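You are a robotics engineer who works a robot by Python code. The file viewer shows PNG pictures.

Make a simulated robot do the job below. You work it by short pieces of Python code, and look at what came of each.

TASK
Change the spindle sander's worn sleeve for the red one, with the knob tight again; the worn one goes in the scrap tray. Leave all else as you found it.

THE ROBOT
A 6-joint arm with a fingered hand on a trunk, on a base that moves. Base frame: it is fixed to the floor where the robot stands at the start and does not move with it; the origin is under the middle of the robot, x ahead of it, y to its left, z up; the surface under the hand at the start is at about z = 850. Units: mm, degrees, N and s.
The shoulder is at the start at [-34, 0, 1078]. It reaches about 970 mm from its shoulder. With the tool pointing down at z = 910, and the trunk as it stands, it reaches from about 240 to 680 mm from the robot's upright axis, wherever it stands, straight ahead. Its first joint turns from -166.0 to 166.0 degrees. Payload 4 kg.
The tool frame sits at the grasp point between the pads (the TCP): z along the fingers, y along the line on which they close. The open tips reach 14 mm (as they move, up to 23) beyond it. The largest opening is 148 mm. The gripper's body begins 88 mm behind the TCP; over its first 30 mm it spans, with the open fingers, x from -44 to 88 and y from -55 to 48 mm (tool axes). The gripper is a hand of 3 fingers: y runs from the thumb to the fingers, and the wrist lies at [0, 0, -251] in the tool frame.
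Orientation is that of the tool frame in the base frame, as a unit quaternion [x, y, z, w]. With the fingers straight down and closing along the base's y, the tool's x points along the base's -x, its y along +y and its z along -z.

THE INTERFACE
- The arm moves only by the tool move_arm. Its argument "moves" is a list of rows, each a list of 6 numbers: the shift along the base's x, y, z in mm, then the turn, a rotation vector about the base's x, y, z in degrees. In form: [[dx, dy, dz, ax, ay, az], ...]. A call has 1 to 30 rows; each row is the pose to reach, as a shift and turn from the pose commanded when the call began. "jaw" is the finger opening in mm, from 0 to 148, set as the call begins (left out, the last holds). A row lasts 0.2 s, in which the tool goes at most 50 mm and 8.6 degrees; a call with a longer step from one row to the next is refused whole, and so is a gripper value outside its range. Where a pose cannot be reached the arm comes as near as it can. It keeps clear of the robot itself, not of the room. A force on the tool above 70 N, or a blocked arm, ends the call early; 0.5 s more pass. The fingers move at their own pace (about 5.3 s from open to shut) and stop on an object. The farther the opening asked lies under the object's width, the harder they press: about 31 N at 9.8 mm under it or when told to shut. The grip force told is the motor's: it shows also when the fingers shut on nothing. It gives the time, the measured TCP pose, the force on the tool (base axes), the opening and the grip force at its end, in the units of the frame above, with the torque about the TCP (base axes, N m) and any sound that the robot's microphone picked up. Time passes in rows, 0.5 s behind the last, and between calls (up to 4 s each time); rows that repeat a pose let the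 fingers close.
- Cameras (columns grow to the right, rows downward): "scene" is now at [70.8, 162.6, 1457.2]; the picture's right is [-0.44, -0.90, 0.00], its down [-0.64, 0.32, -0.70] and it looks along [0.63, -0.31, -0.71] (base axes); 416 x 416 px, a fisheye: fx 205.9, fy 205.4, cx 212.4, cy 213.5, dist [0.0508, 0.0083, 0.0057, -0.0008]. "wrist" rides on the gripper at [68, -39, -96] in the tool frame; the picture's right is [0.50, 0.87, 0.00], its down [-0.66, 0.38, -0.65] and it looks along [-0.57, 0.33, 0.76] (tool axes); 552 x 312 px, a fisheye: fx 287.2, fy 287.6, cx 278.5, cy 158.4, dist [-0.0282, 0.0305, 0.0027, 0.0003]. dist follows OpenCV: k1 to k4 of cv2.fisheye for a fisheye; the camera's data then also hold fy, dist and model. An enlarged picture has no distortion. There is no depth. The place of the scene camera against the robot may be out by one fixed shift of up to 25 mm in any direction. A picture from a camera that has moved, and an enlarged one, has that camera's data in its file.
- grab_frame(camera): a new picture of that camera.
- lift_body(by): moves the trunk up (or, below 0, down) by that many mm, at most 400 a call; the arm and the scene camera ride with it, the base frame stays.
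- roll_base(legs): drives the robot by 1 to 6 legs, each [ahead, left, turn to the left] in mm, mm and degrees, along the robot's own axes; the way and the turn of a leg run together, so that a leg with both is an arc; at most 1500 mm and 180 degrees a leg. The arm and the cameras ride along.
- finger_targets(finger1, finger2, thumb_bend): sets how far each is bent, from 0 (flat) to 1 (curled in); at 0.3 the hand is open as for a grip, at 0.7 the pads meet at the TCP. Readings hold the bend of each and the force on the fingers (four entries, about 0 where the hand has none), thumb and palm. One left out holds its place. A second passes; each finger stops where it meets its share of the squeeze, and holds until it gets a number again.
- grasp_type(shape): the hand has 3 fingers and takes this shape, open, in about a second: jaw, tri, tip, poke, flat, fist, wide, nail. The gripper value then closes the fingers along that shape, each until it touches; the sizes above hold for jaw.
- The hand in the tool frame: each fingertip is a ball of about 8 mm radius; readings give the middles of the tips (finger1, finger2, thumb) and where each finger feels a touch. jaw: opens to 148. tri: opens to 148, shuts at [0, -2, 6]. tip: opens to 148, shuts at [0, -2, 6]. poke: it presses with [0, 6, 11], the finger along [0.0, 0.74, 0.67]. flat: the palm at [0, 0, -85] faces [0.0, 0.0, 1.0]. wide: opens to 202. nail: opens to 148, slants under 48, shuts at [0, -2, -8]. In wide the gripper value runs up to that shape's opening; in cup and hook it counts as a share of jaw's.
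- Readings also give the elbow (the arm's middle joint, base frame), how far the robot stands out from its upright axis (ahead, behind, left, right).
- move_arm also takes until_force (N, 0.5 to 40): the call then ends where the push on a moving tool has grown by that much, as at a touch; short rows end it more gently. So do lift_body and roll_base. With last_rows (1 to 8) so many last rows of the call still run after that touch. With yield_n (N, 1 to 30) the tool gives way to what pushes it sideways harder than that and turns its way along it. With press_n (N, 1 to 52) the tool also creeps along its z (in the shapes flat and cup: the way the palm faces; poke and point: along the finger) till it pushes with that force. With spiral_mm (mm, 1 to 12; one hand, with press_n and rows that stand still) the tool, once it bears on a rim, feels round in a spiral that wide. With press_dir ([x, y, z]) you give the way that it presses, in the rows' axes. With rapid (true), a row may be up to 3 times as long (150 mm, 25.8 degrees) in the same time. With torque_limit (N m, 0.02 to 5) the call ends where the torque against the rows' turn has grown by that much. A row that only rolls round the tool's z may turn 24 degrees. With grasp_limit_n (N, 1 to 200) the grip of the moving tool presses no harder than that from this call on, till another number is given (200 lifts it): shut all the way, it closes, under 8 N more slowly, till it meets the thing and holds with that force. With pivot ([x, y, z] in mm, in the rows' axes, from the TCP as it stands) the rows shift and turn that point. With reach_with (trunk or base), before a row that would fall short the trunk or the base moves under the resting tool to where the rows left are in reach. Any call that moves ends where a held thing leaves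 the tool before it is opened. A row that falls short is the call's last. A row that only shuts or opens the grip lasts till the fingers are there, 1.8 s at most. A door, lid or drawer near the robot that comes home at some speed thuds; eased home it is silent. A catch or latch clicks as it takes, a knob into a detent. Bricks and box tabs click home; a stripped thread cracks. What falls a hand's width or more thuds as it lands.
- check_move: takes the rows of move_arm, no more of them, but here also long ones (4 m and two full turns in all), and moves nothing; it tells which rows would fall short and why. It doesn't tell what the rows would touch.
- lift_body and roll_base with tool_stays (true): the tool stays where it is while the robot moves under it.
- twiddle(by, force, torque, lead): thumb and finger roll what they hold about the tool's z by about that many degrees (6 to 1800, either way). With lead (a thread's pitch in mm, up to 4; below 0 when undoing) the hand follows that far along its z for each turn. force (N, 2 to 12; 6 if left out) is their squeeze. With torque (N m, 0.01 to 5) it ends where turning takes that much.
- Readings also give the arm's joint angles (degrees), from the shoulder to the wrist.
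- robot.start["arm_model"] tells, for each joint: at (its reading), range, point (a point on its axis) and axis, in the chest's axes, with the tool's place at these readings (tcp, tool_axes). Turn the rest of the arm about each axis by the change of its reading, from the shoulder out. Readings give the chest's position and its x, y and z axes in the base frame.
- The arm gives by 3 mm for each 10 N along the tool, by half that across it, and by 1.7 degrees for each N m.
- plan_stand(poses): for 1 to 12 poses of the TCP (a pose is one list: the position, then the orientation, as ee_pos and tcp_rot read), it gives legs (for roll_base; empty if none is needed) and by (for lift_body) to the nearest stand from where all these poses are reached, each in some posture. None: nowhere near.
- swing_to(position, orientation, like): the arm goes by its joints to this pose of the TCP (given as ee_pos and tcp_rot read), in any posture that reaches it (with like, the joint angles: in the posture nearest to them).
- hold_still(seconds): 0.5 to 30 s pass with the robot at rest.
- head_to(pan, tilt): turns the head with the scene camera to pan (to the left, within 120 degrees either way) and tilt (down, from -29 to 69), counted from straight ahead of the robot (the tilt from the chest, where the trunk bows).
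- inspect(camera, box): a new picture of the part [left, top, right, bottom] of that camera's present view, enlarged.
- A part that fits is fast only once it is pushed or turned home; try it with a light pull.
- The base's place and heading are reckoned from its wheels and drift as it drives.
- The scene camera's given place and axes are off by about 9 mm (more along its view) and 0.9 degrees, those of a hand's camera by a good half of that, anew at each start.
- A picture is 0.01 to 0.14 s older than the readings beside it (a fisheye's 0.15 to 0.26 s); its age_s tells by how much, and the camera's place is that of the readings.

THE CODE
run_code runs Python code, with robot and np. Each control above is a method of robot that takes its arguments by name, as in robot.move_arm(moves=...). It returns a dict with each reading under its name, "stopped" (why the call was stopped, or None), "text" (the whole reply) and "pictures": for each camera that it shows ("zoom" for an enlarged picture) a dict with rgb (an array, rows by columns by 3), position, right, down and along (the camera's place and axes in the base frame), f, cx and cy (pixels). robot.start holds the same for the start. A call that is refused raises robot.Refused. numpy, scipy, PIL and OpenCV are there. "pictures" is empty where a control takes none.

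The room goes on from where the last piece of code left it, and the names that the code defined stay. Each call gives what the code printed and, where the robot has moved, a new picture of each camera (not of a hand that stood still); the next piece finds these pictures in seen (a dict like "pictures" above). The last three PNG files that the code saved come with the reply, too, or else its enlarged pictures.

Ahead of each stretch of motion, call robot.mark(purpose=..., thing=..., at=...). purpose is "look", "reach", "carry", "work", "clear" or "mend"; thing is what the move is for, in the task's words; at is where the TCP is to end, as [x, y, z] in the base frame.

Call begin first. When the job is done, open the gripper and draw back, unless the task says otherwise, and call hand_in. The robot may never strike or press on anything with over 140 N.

Request:
begin()

```text
The code runs in /workdir/runs/start0.
time_s: 0.0
ee_pos: [372.1, -23.9, 1189.0]
tcp_rot: [-0.001, 1.0, 0.0, 0.0]
ft_force: [0.2, 1.2, -0.1]
torque: [-0.03, 0.01, 0.02]
finger_gap: 148.0
grasp_force: 0.1
shape: jaw
bend: [0.3, 0.3, 0.3]
finger forces: [0.1, 0.0, 0.0, 0.1, 0.1, 0.1]
fingertips: [[71.2, 41.5, 5.9], [-71.3, 40.9, 6.2], [0.0, -82.4, 5.4]]
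joint angles: [4.0, -6.1, 0.0, 94.4, 0.7, 82.2, -94.0]
elbow: [29.0, 1.1, 1448.1]
trunk travel left (down, up): [-230.0, 87.0]
robot x, y, heading: [1.0, -0.1, 0.1]
stands out: [456.0, 301.0, 359.0, 260.0]
chest position: [-63.3, -0.6, 1082.8]
chest axes: [[0.9861, 0.0, -0.1661], [0.0, 1.0, 0.0], [0.1661, 0.0, 0.9861]]
head pan, tilt: [-26.2, 45.6]
at 0 s; pictures: scene, wrist
```

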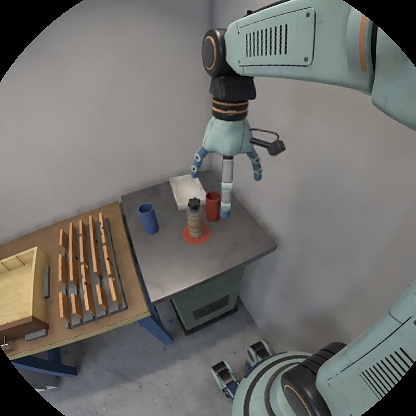

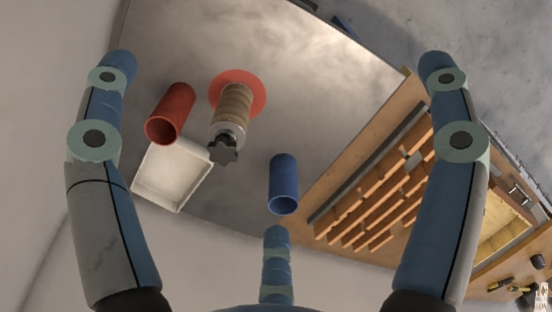

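```python
import json
print({k:v for k,v in robot.start.items() if k not in('pictures','text')})
for k,p in robot.start['pictures'].items():
    print(k,{a:b for a,b in p.items() if a!='rgb'})
a=robot.inspect(camera='scene',box=[130,160,250,280])
b=robot.inspect(camera='wrist',box=[120,50,320,230])
c=robot.inspect(camera='scene',box=[165,185,235,255])
for r in (a,b,c):
    print({a:b for a,b in r['pictures']['zoom'].items() if a!='rgb'}, r['pictures']['zoom']['rgb'].shape)
```

```text
{'stopped': None, 'time_s': 0.0, 'ee_pos': [372.1, -23.9, 1189.0], 'tcp_rot': [-0.001, 1.0, 0.0, 0.0], 'ft_force': [0.2, 1.2, -0.1], 'torque': [-0.03, 0.01, 0.02], 'finger_gap': 148.0, 'grasp_force': 0.1, 'shape': 'jaw', 'bend': [0.3, 0.3, 0.3], 'finger forces': [0.1, 0.0, 0.0, 0.1, 0.1, 0.1], 'fingertips': [[71.2, 41.5, 5.9], [-71.3, 40.9, 6.2], [0.0, -82.4, 5.4]], 'joint angles': [4.0, -6.1, 0.0, 94.4, 0.7, 82.2, -94.0], 'elbow': [29.0, 1.1, 1448.1], 'trunk travel left (down, up)': [-230.0, 87.0], 'robot x, y, heading': [1.0, -0.1, 0.1], 'stands out': [456.0, 301.0, 359.0, 260.0], 'chest position': [-63.3, -0.6, 1082.8], 'chest axes': [[0.9861, 0.0, -0.1661], [0.0, 1.0, 0.0], [0.1661, 0.0, 0.9861]], 'head pan, tilt': [-26.2, 45.6], 'arm_model': {'at': [3.98, -6.12, 0.0, 94.38, 0.67, 82.18, -94.02], 'range': [[-164.0, 164.0], [-84.0, 118.0], [0.0, 0.0], [2.0, 147.0], [-164.0, 164.0], [-115.0, 115.0], [-172.0, 172.0]], 'point': [[30.0, 0.0, -167.5], [30.0, 0.0, 0.0], [18.1, 0.8, 111.7], [27.9, 0.1, 376.3], [137.0, -7.4, 417.7], [371.4, -23.8, 424.8], [383.0, -23.8, 355.8]], 'axis': [[0.0, 0.0, -1.0], [0.0694, 0.9976, 0.0], [0.0, 0.0, 0.0], [0.0694, 0.9976, 0.0], [0.9971, -0.0694, 0.0303], [0.0691, 0.9975, 0.0116], [0.1663, 0.0, -0.9861]], 'slides': [False, False, False, False, False, False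, False], 'tcp': [413.1, -23.8, 177.6], 'tool_axes': [[-0.9861, -0.0001, -0.1663], [-0.0001, 1.0, 0.0], [0.1663, 0.0, -0.9861]]}}
scene {'position': array([  70.8,  162.6, 1457.2]), 'right': array([-0.4421, -0.897 ,  0.    ]), 'down': array([-0.6414,  0.3161, -0.6991]), 'along': array([ 0.6271, -0.3091, -0.715 ]), 'f': 205.9, 'cx': 212.4, 'cy': 213.5, 'fy': 205.4, 'dist': array([ 0.0508,  0.0083,  0.0057, -0.0008]), 'model': 'fisheye', 'age_s': 0.236}
wrist {'position': array([ 305.6,  -62.2, 1284.5]), 'right': array([-0.5001,  0.8659,  0.0009]), 'down': array([0.6554, 0.3779, 0.654 ]), 'along': array([ 0.566 ,  0.3277, -0.7565]), 'f': 287.2, 'cx': 278.5, 'cy': 158.4, 'fy': 287.6, 'dist': array([-0.0282,  0.0305,  0.0027,  0.0003]), 'model': 'fisheye', 'age_s': 0.182}
{'position': array([  70.8,  162.6, 1457.2]), 'right': array([-0.4421, -0.897 ,  0.    ]), 'down': array([-0.6414,  0.3161, -0.6991]), 'along': array([ 0.6271, -0.3091, -0.715 ]), 'f': 662.0, 'cx': 288.0, 'cy': 183.9, 'age_s': 0.236} (416, 416, 3)
{'position': array([ 305.6,  -62.2, 1284.5]), 'right': array([-0.5001,  0.8659,  0.0009]), 'down': array([0.6554, 0.3779, 0.654 ]), 'along': array([ 0.566 ,  0.3277, -0.7565]), 'f': 680.3, 'cx': 447.2, 'cy': 330.9, 'age_s': 0.182} (552, 552, 3)
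{'position': array([  70.8,  162.6, 1457.2]), 'right': array([-0.4421, -0.897 ,  0.    ]), 'down': array([-0.6414,  0.3161, -0.6991]), 'along': array([ 0.6271, -0.3091, -0.715 ]), 'f': 1191.7, 'cx': 282.3, 'cy': 168.7, 'age_s': 0.236} (416, 416, 3)
at 0 s; pictures: 002_zoom.png, 003_zoom.png, 004_zoom.png
```

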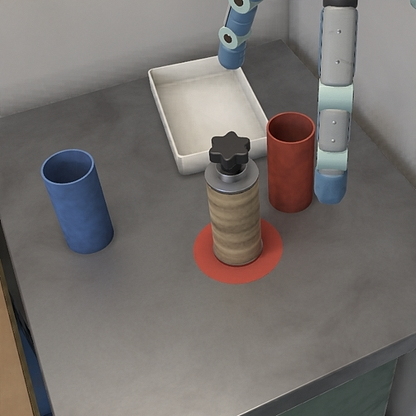

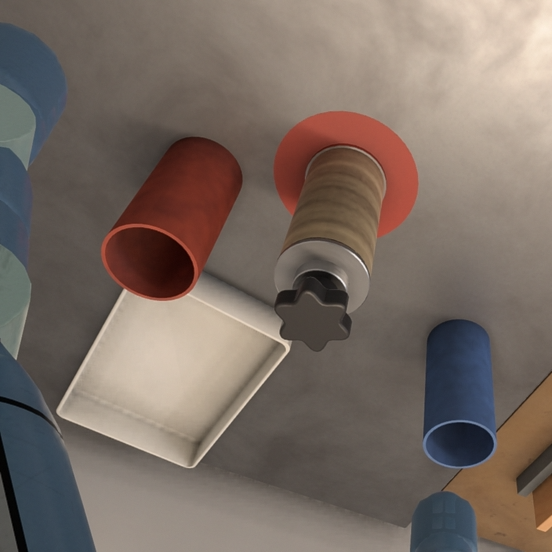

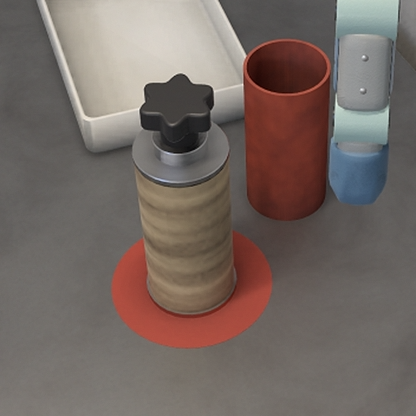

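```python
from PIL import Image
Z={}
Z['s1']=a['pictures']['zoom'];Z['w1']=b['pictures']['zoom'];Z['s2']=c['pictures']['zoom']
def zoom(name,cam,box,up=2):
    r=robot.inspect(camera=cam,box=box); p=r['pictures']['zoom']; Z[name]=p
    im=Image.fromarray(p['rgb']); im=im.resize((im.width*up,im.height*up),Image.LANCZOS); im.save(name+'.png')
    print(name,{k:v for k,v in p.items() if k in('f','cx','cy','position')},p['rgb'].shape)
    return p
zoom('s3','scene',[177,188,213,224])
zoom('w2','wrist',[195,112,255,172])
zoom('s4','scene',[110,150,300,340])
```

```text
s3 {'position': array([  70.8,  162.6, 1457.2]), 'f': 1551.9, 'cx': 340.4, 'cy': 265.1} (416, 416, 3)
w2 {'position': array([ 305.6,  -62.2, 1284.5]), 'f': 2059.2, 'cx': 671.9, 'cy': 398.7} (552, 552, 3)
s4 {'position': array([  70.8,  162.6, 1457.2]), 'f': 374.9, 'cx': 226.2, 'cy': 131.8} (416, 416, 3)
at 0 s; pictures: s3.png, w2.png, s4.png
```

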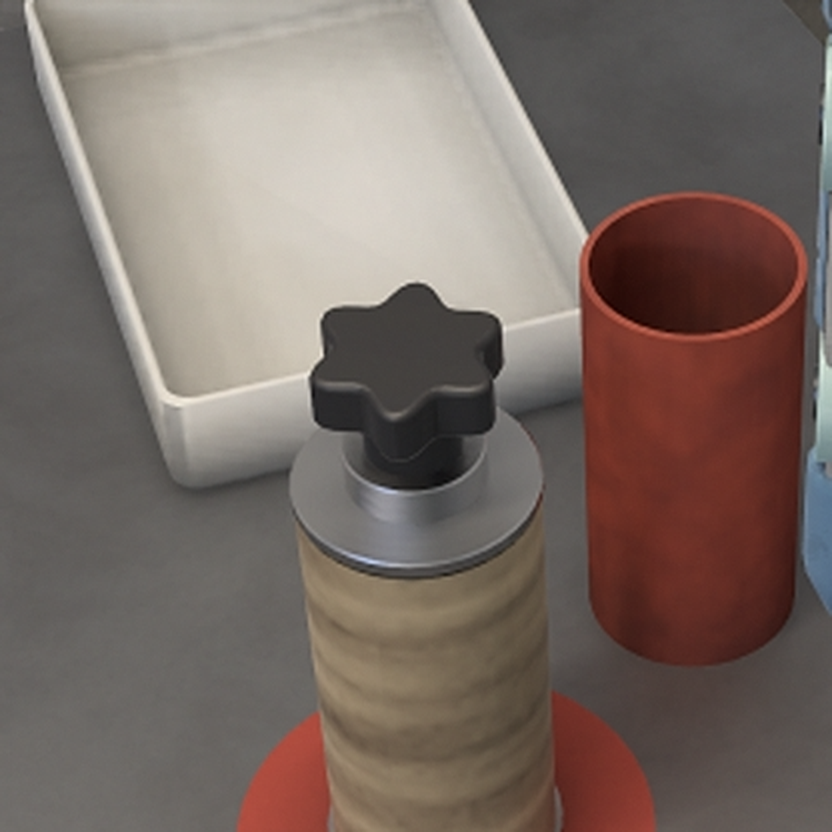

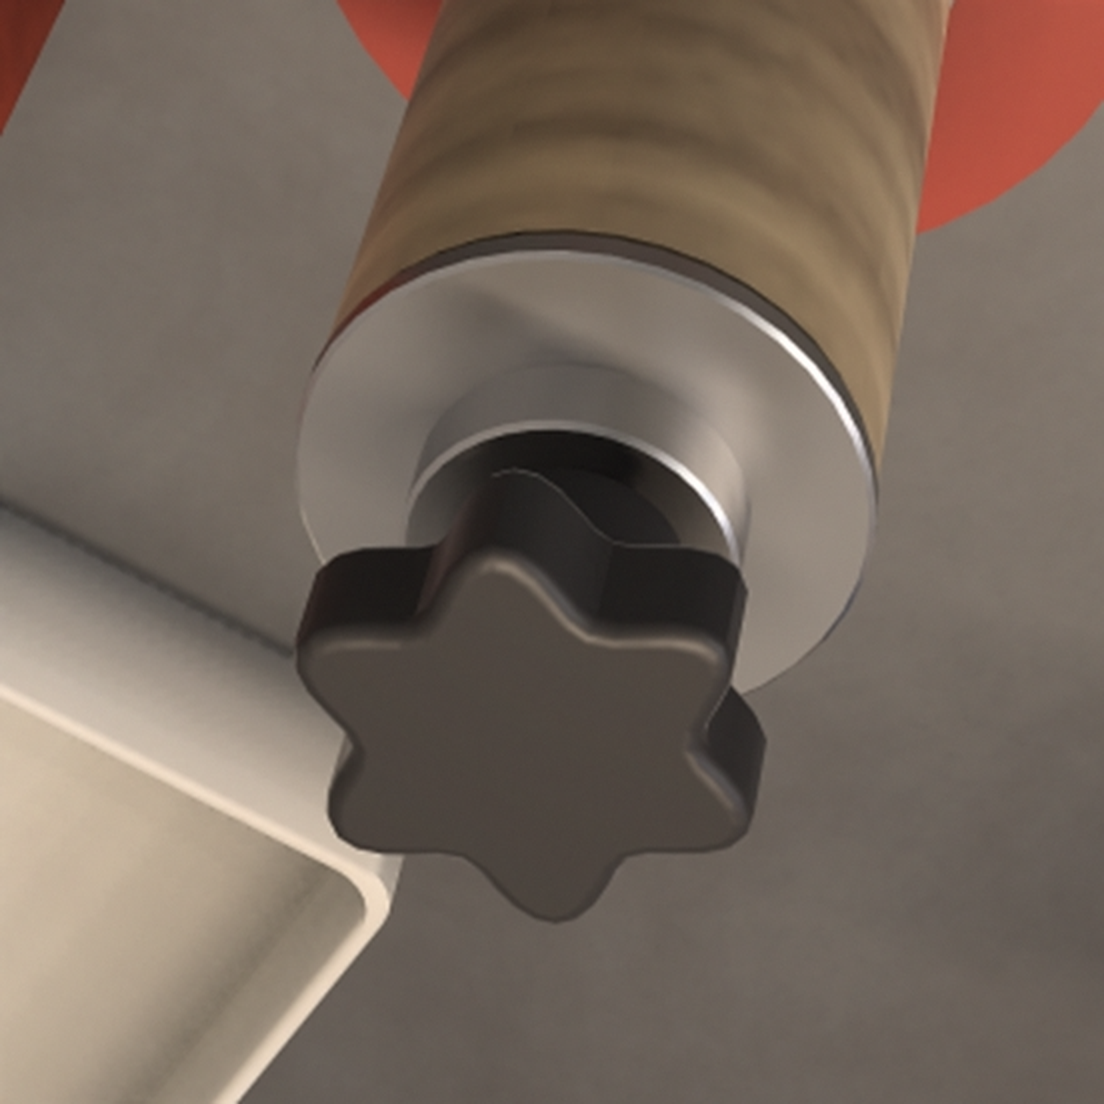

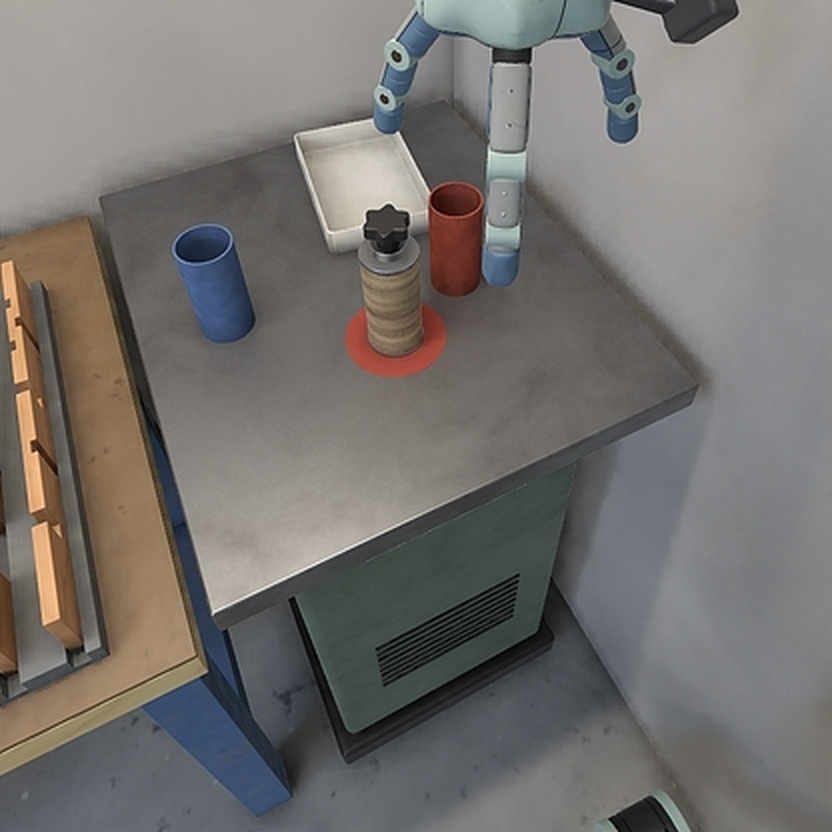

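```python
def ray(p,u,v):
    d=p['along']+p['right']*(u-p['cx'])/p['f']+p['down']*(v-p['cy'])/p.get('fy',p['f'])
    return np.array(p['position'],float), d/np.linalg.norm(d)
def tri(*obs):
    A=np.zeros((3,3));B=np.zeros(3);R=[]
    for p,u,v in obs:
        o,d=ray(p,u,v);M=np.eye(3)-np.outer(d,d);A+=M;B+=M@o;R.append((o,M))
    X=np.linalg.solve(A,B)
    return X.round(1),[round(float(np.linalg.norm(M@(X-o))),1) for o,M in R]
def onz(p,u,v,z):
    o,d=ray(p,u,v);return (o+d*(z-o[2])/d[2]).round(1)
def proj(p,X):
    d=np.array(X,float)-p['position'];z=d@p['along']
    return np.stack([p['cx']+p['f']*(d@p['right'])/z,p['cy']+p.get('fy',p['f'])*(d@p['down'])/z],-1)
print('knob top',tri((Z['s3'],203,175.5),(Z['w2'],263.5,369)))
print('red top',tri((Z['s1'],291,127),(Z['w1'],150,262)))
print('blue top',tri((Z['s1'],68,166),(Z['w1'],460,444)))
print('insert',tri((Z['s1'],239,249),(Z['w1'],346,177)))
print('tray rim corners',tri((Z['s1'],180,158),(Z['w1'],290,346)),tri((Z['s1'],149,70),(Z['w1'],191,467)))
for n,u,v in [('s1',239,249),('w1',346,177)]:
    print(n,onz(Z[n],u,v,850))
for u,v in [(218,615),(697,385),(445,100),(100,197)]:
    print(onz(Z['s4'],u/2,v/2,850))
```

```text
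knob top (array([550.1,  -6.1, 998.1]), [0.5, 0.5])
red top (array([591.5, -97.7, 956.3]), [0.3, 0.3])
blue top (array([649.8, 148.4, 948.7]), [0.6, 0.6])
insert (array([550.9,  -6.2, 829.8]), [2.1, 2.1])
tray rim corners (array([691.6,  13.1, 870.3]), [1.8, 1.8]) (array([893.5, -10.9, 868.4]), [0.4, 0.4])
s1 [533.1  -1.4 850. ]
w1 [542.   -7.7 850. ]
[341.4 232.2 850. ]
[ 348.7 -241.   850. ]
[ 903.6 -236.   850. ]
[900.2 241.1 850. ]
at 0 s; pictures: none, as the robot has not moved
```

```python
from scipy.spatial.transform import Rotation as Rot
P0=np.array(robot.start['ee_pos'])
for tgt in ([550,-6,1000],[550,-6,1130],[591,-98,950],[591,-98,1120],[740,-50,960],[780,-60,960],[740,-50,1020],[470,80,860]):
    r=robot.check_move(moves=[list(np.array(tgt)-P0)+[0,0,0]])
    print(tgt,r['text'][:400])
q=[0,1,0,0]
print(robot.plan_stand(poses=[[550,-6,1000]+q,[550,-6,1130]+q,[591,-98,1120]+q,[760,-55,960]+q,[470,80,860]+q])['text'])
zoom('w3','wrist',[200,60,275,135])
zoom('w4','wrist',[135,75,210,150])
zoom('w5','wrist',[125,125,220,220])
```

```text
[550, -6, 1000] every row is in reach
fingertips at the last pose, as now bent (base frame): [[480.0, 35.0, 994.0], [622.0, 35.0, 994.0], [551.0, -88.0, 994.0]]
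[550, -6, 1130] every row is in reach
fingertips at the last pose, as now bent (base frame): [[480.0, 35.0, 1124.0], [622.0, 35.0, 1124.0], [551.0, -88.0, 1124.0]]
[591, -98, 950] every row is in reach
fingertips at the last pose, as now bent (base frame): [[521.0, -57.0, 944.0], [663.0, -57.0, 944.0], [592.0, -180.0, 944.0]]
[591, -98, 1120] every row is in reach
fingertips at the last pose, as now bent (base frame): [[521.0, -57.0, 1114.0], [663.0, -57.0, 1114.0], [592.0, -180.0, 1114.0]]
[740, -50, 960] would fall short: row 1 (row 1: the arm is stretched; short by 86.0 mm and 0.0 degrees; no clear posture reaches the last pose from here; it does with the base 200.0 mm ahead and 0.0 to the left; it does with the tool turned by [0.0, -30.0, 0.0] degrees about the base axes; with reach_with the robot looks for a place from which the rows are in reach)
fingertips at the last pose, as now bent (base 
[780, -60, 960] would fall short: row 1 (row 1: the arm is stretched; short by 138.0 mm and 0.0 degrees; no clear posture reaches the last pose from here; it does with the base 200.0 mm ahead and 0.0 to the left; with reach_with the robot looks for a place from which the rows are in reach)
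fingertips at the last pose, as now bent (base frame): [[710.0, -19.0, 954.0], [852.0, -19.0, 954.0], [781.0, -142.0, 954.0]]
[740, -50, 1020] would fall short: row 1 (row 1: the arm is stretched; short by 99.0 mm and 0.0 degrees; no clear posture reaches the last pose from here; it does with the base 200.0 mm ahead and 0.0 to the left; it does with the tool turned by [0.0, -30.0, 0.0] degrees about the base axes; with reach_with the robot looks for a place from which the rows are in reach)
fingertips at the last pose, as now bent (base 
[470, 80, 860] every row is in reach
fingertips at the last pose, as now bent (base frame): [[400.0, 121.0, 854.0], [542.0, 121.0, 854.0], [471.0, -2.0, 854.0]]
legs: None
by: None
w3 {'position': array([ 305.6,  -62.2, 1284.5]), 'f': 1929.5, 'cx': 570.9, 'cy': 709.2} (552, 552, 3)
w4 {'position': array([ 305.6,  -62.2, 1284.5]), 'f': 1701.7, 'cx': 966.5, 'cy': 581.7} (552, 552, 3)
w5 {'position': array([ 305.6,  -62.2, 1284.5]), 'f': 1378.2, 'cx': 836.8, 'cy': 197.9} (552, 552, 3)
at 0 s; pictures: scene, wrist, w3.png, w4.png, w5.png
```

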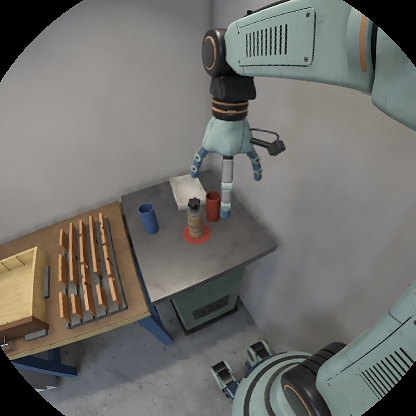

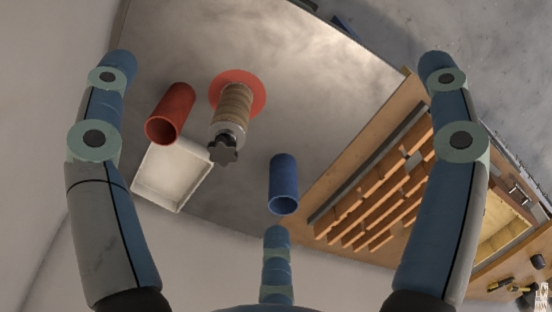

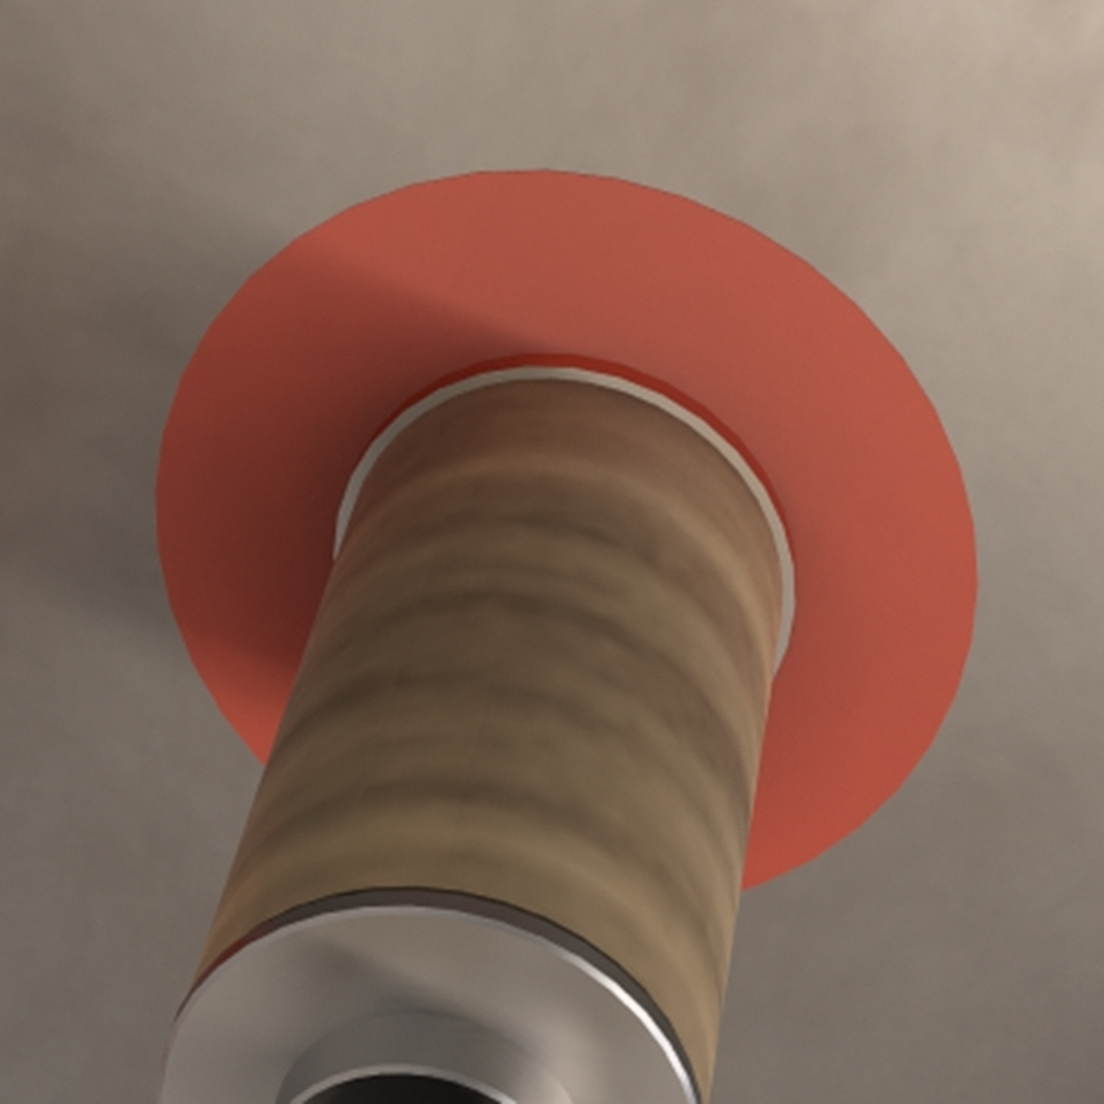

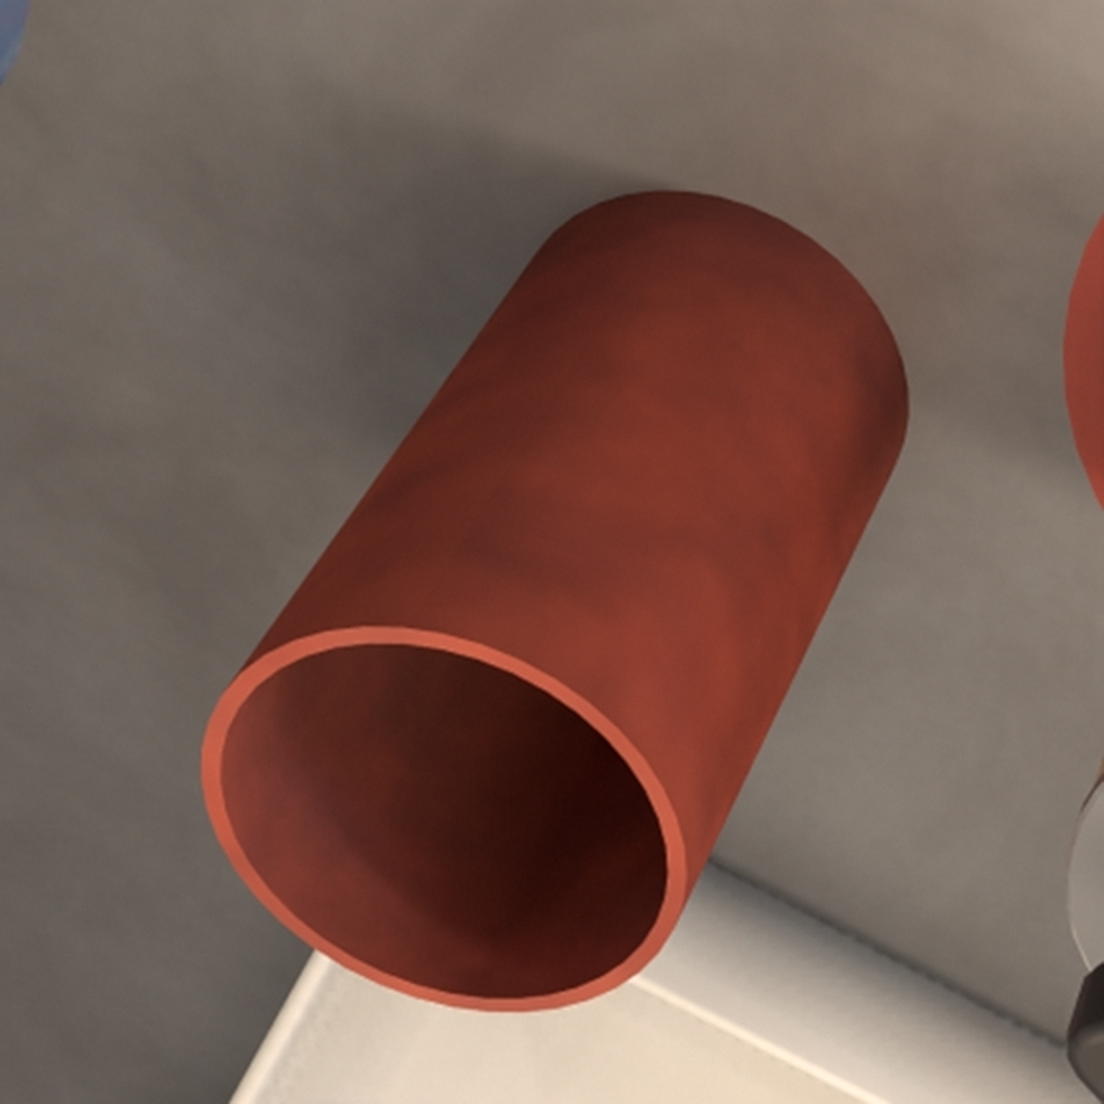

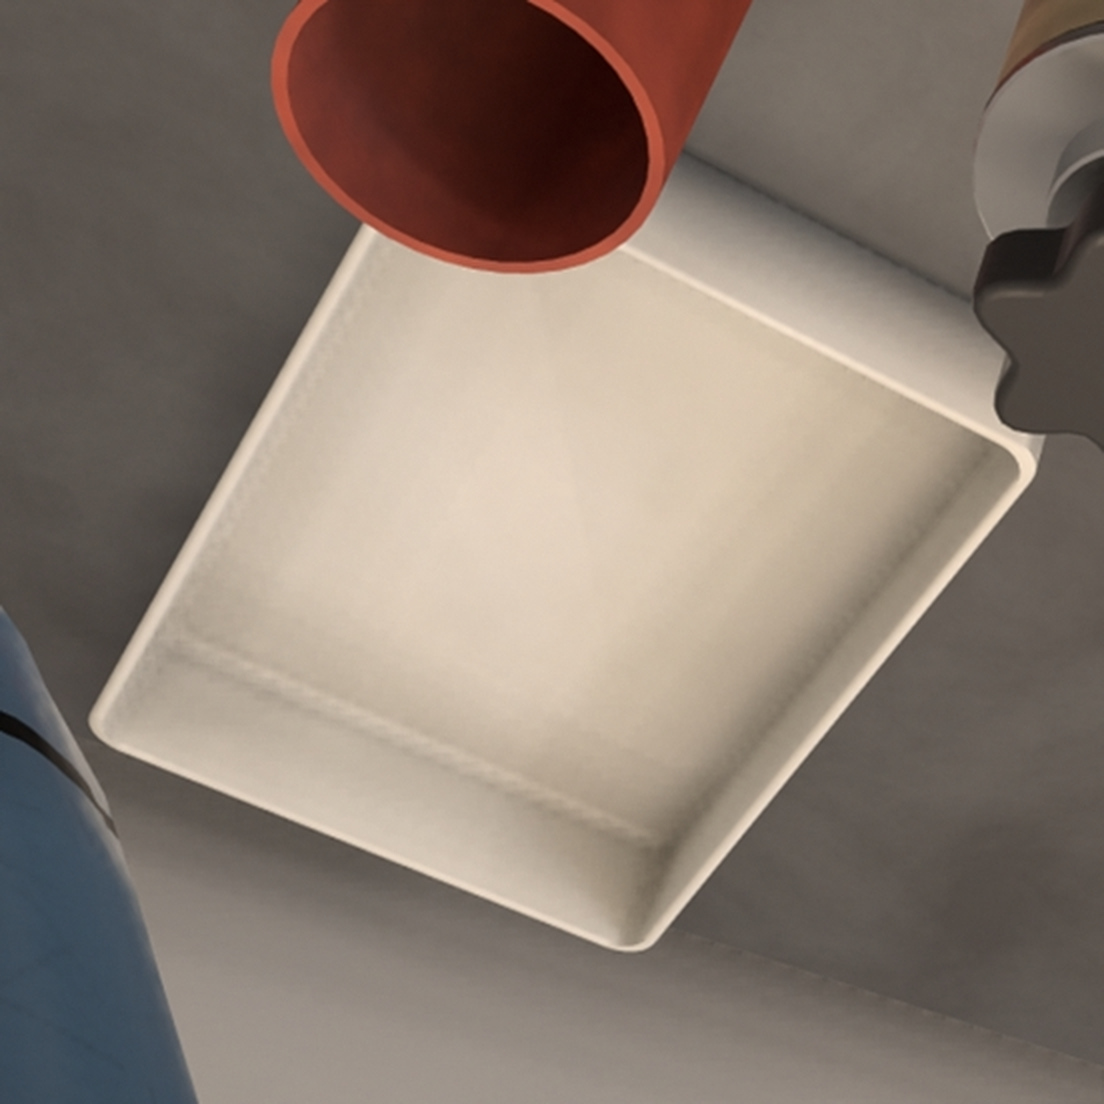

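```python
from scipy.optimize import least_squares
from scipy.ndimage import map_coordinates, gaussian_filter
def circ(p,pts,z,up=2):
    X=np.array([ (lambda o,d:o+d*(z-o[2])/d[2])(*ray(p,(u+.5)/up-.5,(v+.5)/up-.5)) for u,v in pts])[:,:2]
    s=least_squares(lambda c:np.linalg.norm(X-c[:2],axis=1)-c[2],[*X.mean(0),20])
    return s.x.round(1), round(float(np.abs(s.fun).max()),2)
ins=[(545,170),(350,208),(200,345),(156,490),(190,650),(265,760),(750,888),(900,790),(977,580),(920,385),(750,225)]
print('insert',circ(Z['w3'],ins,850.5))
print('flange',circ(Z['w3'],[(335,540),(360,460),(440,392),(545,367),(660,398),(750,470),(795,590),(780,665)],853))
wash=[(298,460),(315,375),(400,290),(550,250),(700,280),(820,380),(875,510),(840,625),(760,688),(320,555)]
for z in (960,965,970,975): print('washer',z,circ(Z['w2'],wash,z))
hub=[(407,520),(440,460),(550,420),(660,450),(720,505),(740,560)]
for z in (975,980,985): print('hub',z,circ(Z['w2'],hub,z))
kn=[(497,550),(722,650),(748,830),(556,921),(335,830),(300,645)]
for z in (1000,1005,1010): print('knob',z,circ(Z['w2'],kn,z))
print([onz(Z['w2'],u/2,v/2,1008) for u,v in kn])
print('red bottom',circ(Z['w4'],[(560,228),(610,198),(670,190),(760,212),(850,275),(900,355),(908,420)],850))
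rt=[(201,765),(240,675),(375,626),(520,660),(640,760),(686,870),(640,975),(505,1011),(350,970),(240,875)]
for z in (955,960,965,970): print('red top',z,circ(Z['w4'],rt,z))
print('red in',circ(Z['w4'],[(220,770),(260,685),(380,643),(520,678),(630,775),(667,870),(620,968),(505,997),(350,953),(250,860)],964))
print('tray',[onz(Z['w5'],u/2,v/2,882) for u,v in [(1045,455),(640,958),(82,730)]], onz(Z['w5'],400,106,850))
zoom('s5','scene',[160,270,330,416])
```

```text
insert (array([544.1,  -6.3,  51. ]), 0.33)
flange (array([545.2,  -6.4,  28.5]), 0.21)
washer 960 (array([551.5,  -5.4,  28.2]), 0.64)
washer 965 (array([547.8,  -6.3,  27.8]), 0.63)
washer 970 (array([544. ,  -7.2,  27.4]), 0.62)
washer 975 (array([540.2,  -8. ,  26.9]), 0.61)
hub 975 (array([547.4,  -6.4,  15.7]), 0.08)
hub 980 (array([543.5,  -7.3,  15.4]), 0.08)
hub 985 (array([539.6,  -8.2,  15.2]), 0.07)
knob 1000 (array([549.6,  -6.2,  21.7]), 0.14)
knob 1005 (array([545.4,  -7.2,  21.3]), 0.14)
knob 1010 (array([541.1,  -8.2,  21. ]), 0.13)
[array([ 524.3,  -18.1, 1008. ]), array([ 524.7,    2.8, 1008. ]), array([ 542.4,   13.4, 1008. ]), array([ 561.2,    2.9, 1008. ]), array([ 560.8,  -18.6, 1008. ]), array([ 542.3,  -28.8, 1008. ])]
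red bottom (array([589.1, -96.1,  27. ]), 0.22)
red top 955 (array([594.4, -97.5,  27.5]), 0.5)
red top 960 (array([590. , -96.9,  27.1]), 0.5)
red top 965 (array([585.6, -96.4,  26.7]), 0.49)
red top 970 (array([581.3, -95.9,  26.2]), 0.48)
red in (array([586.5, -96.5,  24.6]), 0.53)
tray [array([681.8,  12.8, 882. ]), array([878.4, -10.5, 882. ]), array([ 860.4, -137.3,  882. ])] [675.2 -47.  850. ]
s5 {'position': array([  70.8,  162.6, 1457.2]), 'f': 329.4, 'cx': 119.4, 'cy': -93.4} (416, 416, 3)
at 0 s; pictures: s5.png
```

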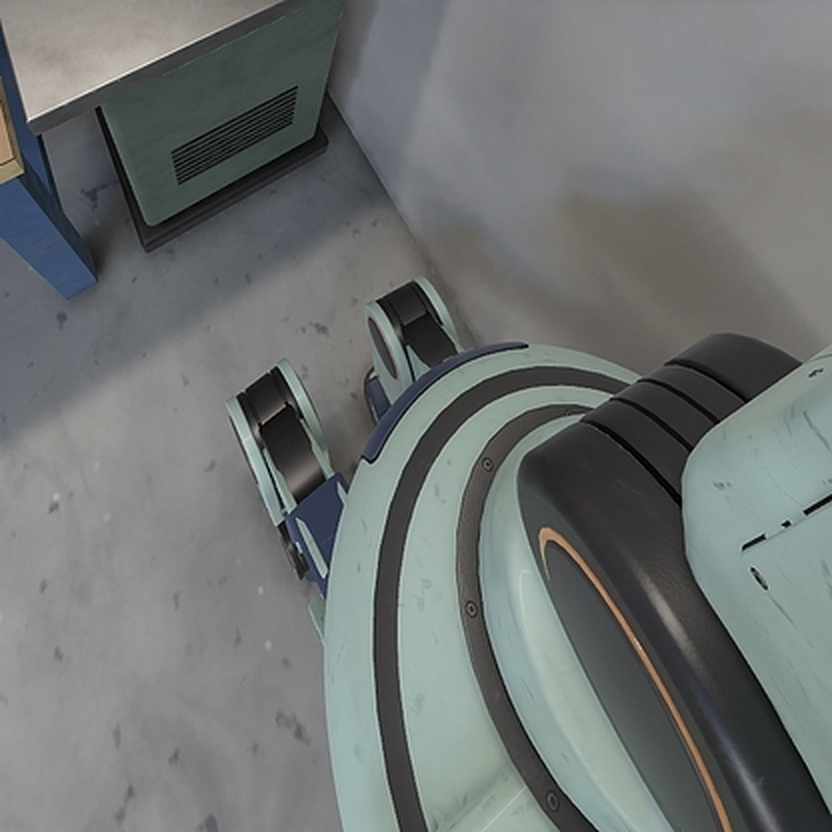

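```python
p=Z['s5']
print('cab',[onz(p,u/2,v/2,0) for u,v in [(148,252),(328,148)]],'wall',[onz(p,u/2,v/2,0) for u,v in [(330,95),(440,280)]],'leg',onz(p,33,148,0))
for z in (300,400,500,600,700): print('knee',z,onz(p,255/2,372/2,z),onz(p,395/2,285/2,z))
for z in (800,850,900,950): print('trunk',z,circ(p,[(325,640),(335,530),(365,460),(440,375),(530,343),(630,372)],z))
q=[0,1,0,0]
for poses in ([[750,-55,960]],[[750,-55,960],[545,-6,1130]],[[750,-55,960],[545,-6,1130],[520,90,865]],[[730,-55,960],[545,-6,1130]]):
    print(poses,robot.plan_stand(poses=[x+q for x in poses])['text'])
print(robot.check_move(moves=[list(np.array([740,-50,960])-P0)+[0,0,0]]))
```

```text
cab [array([392.7, 193.5,   0. ]), array([ 399.3, -204.9,    0. ])] wall [array([ 489.8, -265.7,    0. ]), array([ 116.1, -269.7,    0. ])] leg [394.9 350.    0. ]
knee 300 [134.7 106.8 300. ] [ 130.7 -118.6  300. ]
knee 400 [129.1 111.6 400. ] [125.5 -94.3 400. ]
knee 500 [123.6 116.5 500. ] [120.4 -70.  500. ]
knee 600 [118.1 121.3 600. ] [115.2 -45.7 600. ]
knee 700 [112.6 126.1 700. ] [110.  -21.4 700. ]
trunk 800 (array([-129.8,   10.5,  175.6]), 2.58)
trunk 850 (array([-114.5,   22.1,  162.3]), 2.39)
trunk 900 (array([-99.3,  33.7, 148.9]), 2.19)
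trunk 950 (array([-84. ,  45.2, 135.6]), 1.99)
[[750, -55, 960]] legs: None
by: None
[[750, -55, 960], [545, -6, 1130]] legs: None
by: None
[[750, -55, 960], [545, -6, 1130], [520, 90, 865]] legs: None
by: None
[[730, -55, 960], [545, -6, 1130]] legs: [[75.0, 75.0, 0.0], [0.0, 0.0, 90.0]]
by: 0.0
{'stopped': None, 'text': 'would fall short: row 1 (row 1: the arm is stretched; short by 86.0 mm and 0.0 degrees; no clear posture reaches the last pose from here; it does with the base 200.0 mm ahead and 0.0 to the left; it does with the tool turned by [0.0, -30.0, 0.0] degrees about the base axes; with reach_with the robot looks for a place from which the rows are in reach)\nfingertips at the last pose, as now bent (base frame): [[670.0, -9.0, 954.0], [812.0, -9.0, 954.0], [741.0, -132.0, 954.0]]', 'would fall short': 'row 1 (row 1: the arm is stretched; short by 86.0 mm and 0.0 degrees; no clear posture reaches the last pose from here; it does with the base 200.0 mm ahead and 0.0 to the left; it does with the tool turned by [0.0, -30.0, 0.0] degrees about the base axes; with reach_with the robot looks for a place from which the rows are in reach)', 'fingertips at the last pose, as now bent (base frame)': [[670.0, -9.0, 954.0], [812.0, -9.0, 954.0], [741.0, -132.0, 954.0]], 'pictures': {}}
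at 0 s; pictures: scene, wrist
```

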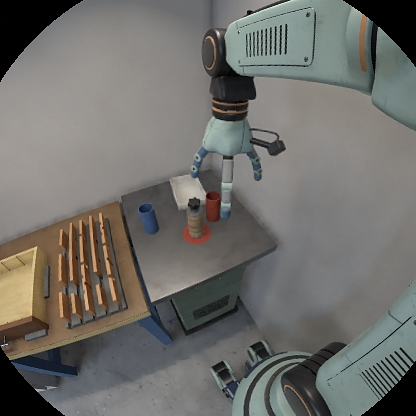

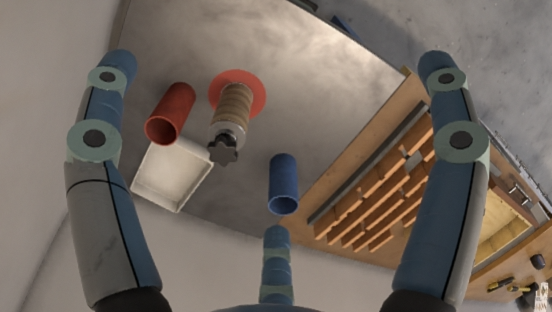

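```python
def show(r):
    print({k:r[k] for k in ('stopped','time_s','ee_pos','tcp_rot','ft_force','torque','finger_gap','grasp_force','finger forces','fingertips','joint angles') if k in r})
    ex={k:v for k,v in r.items() if k not in robot.start and k!='text'}
    if ex: print('   EXTRA',ex)
robot.mark(purpose='reach',thing='knob',at=[507,-14,1189])
r=robot.roll_base(legs=[[135,10,0]])
print(r['text'])
```

```text
time_s: 1.8
ee_pos: [509.3, -13.0, 1188.5]
tcp_rot: [-0.001, 1.0, 0.0, 0.0]
ft_force: [0.0, 0.3, 0.6]
torque: [0.03, -0.05, 0.01]
finger_gap: 148.0
grasp_force: 0.1
shape: jaw
bend: [0.3, 0.3, 0.3]
finger forces: [0.0, 0.0, 0.0, 0.1, 0.0, 0.0]
fingertips: [[71.2, 41.5, 5.9], [-71.3, 40.9, 6.2], [0.0, -82.4, 5.4]]
joint angles: [4.0, -6.1, 0.0, 94.4, 0.7, 82.2, -94.0]
elbow: [161.5, 10.4, 1447.2]
trunk travel left (down, up): [-230.0, 87.0]
robot x, y, heading: [133.0, 14.1, 0.2]
stands out: [455.0, 301.0, 359.0, 260.0]
chest position: [73.1, 11.1, 1082.8]
chest axes: [[0.9862, 0.0024, -0.1658], [-0.0024, 1.0, 0.0001], [0.1658, 0.0003, 0.9862]]
head pan, tilt: [-26.2, 45.6]
at 2 s; pictures: scene, wrist
```

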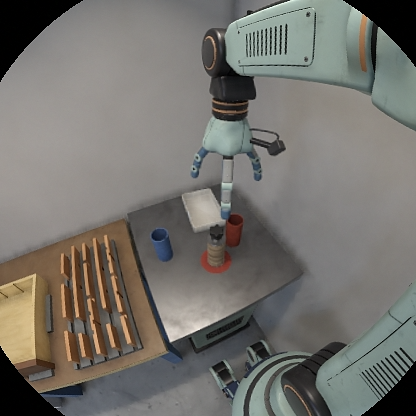

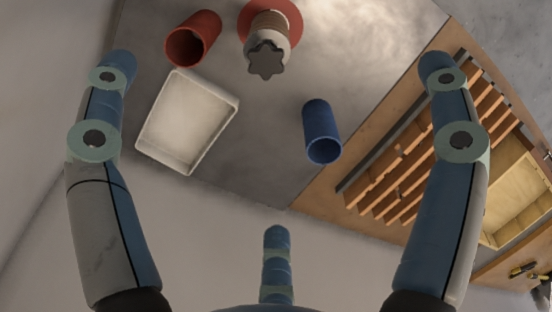

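```python
R1=r
zoom('w6','wrist',[233,20,303,90])
zoom('w7','wrist',[158,5,228,75])
zoom('s6','scene',[190,218,246,274])
zoom('w8','wrist',[128,60,248,180])
Image.open('w6.png').save('w6b.png')
```

```text
w6 {'position': array([ 440.5,  -51.8, 1285.7]), 'f': 1917.4, 'cx': 354.0, 'cy': 1017.4} (552, 552, 3)
w7 {'position': array([ 440.5,  -51.8, 1285.7]), 'f': 1640.2, 'cx': 838.5, 'cy': 1048.4} (552, 552, 3)
s6 {'position': array([ 206.9,  173.4, 1457.2]), 'f': 1473.3, 'cx': 166.1, 'cy': -32.7} (416, 416, 3)
w8 {'position': array([ 440.5,  -51.8, 1285.7]), 'f': 1095.9, 'cx': 668.8, 'cy': 448.1} (552, 552, 3)
at 2 s; pictures: s6.png, w8.png, w6b.png
```

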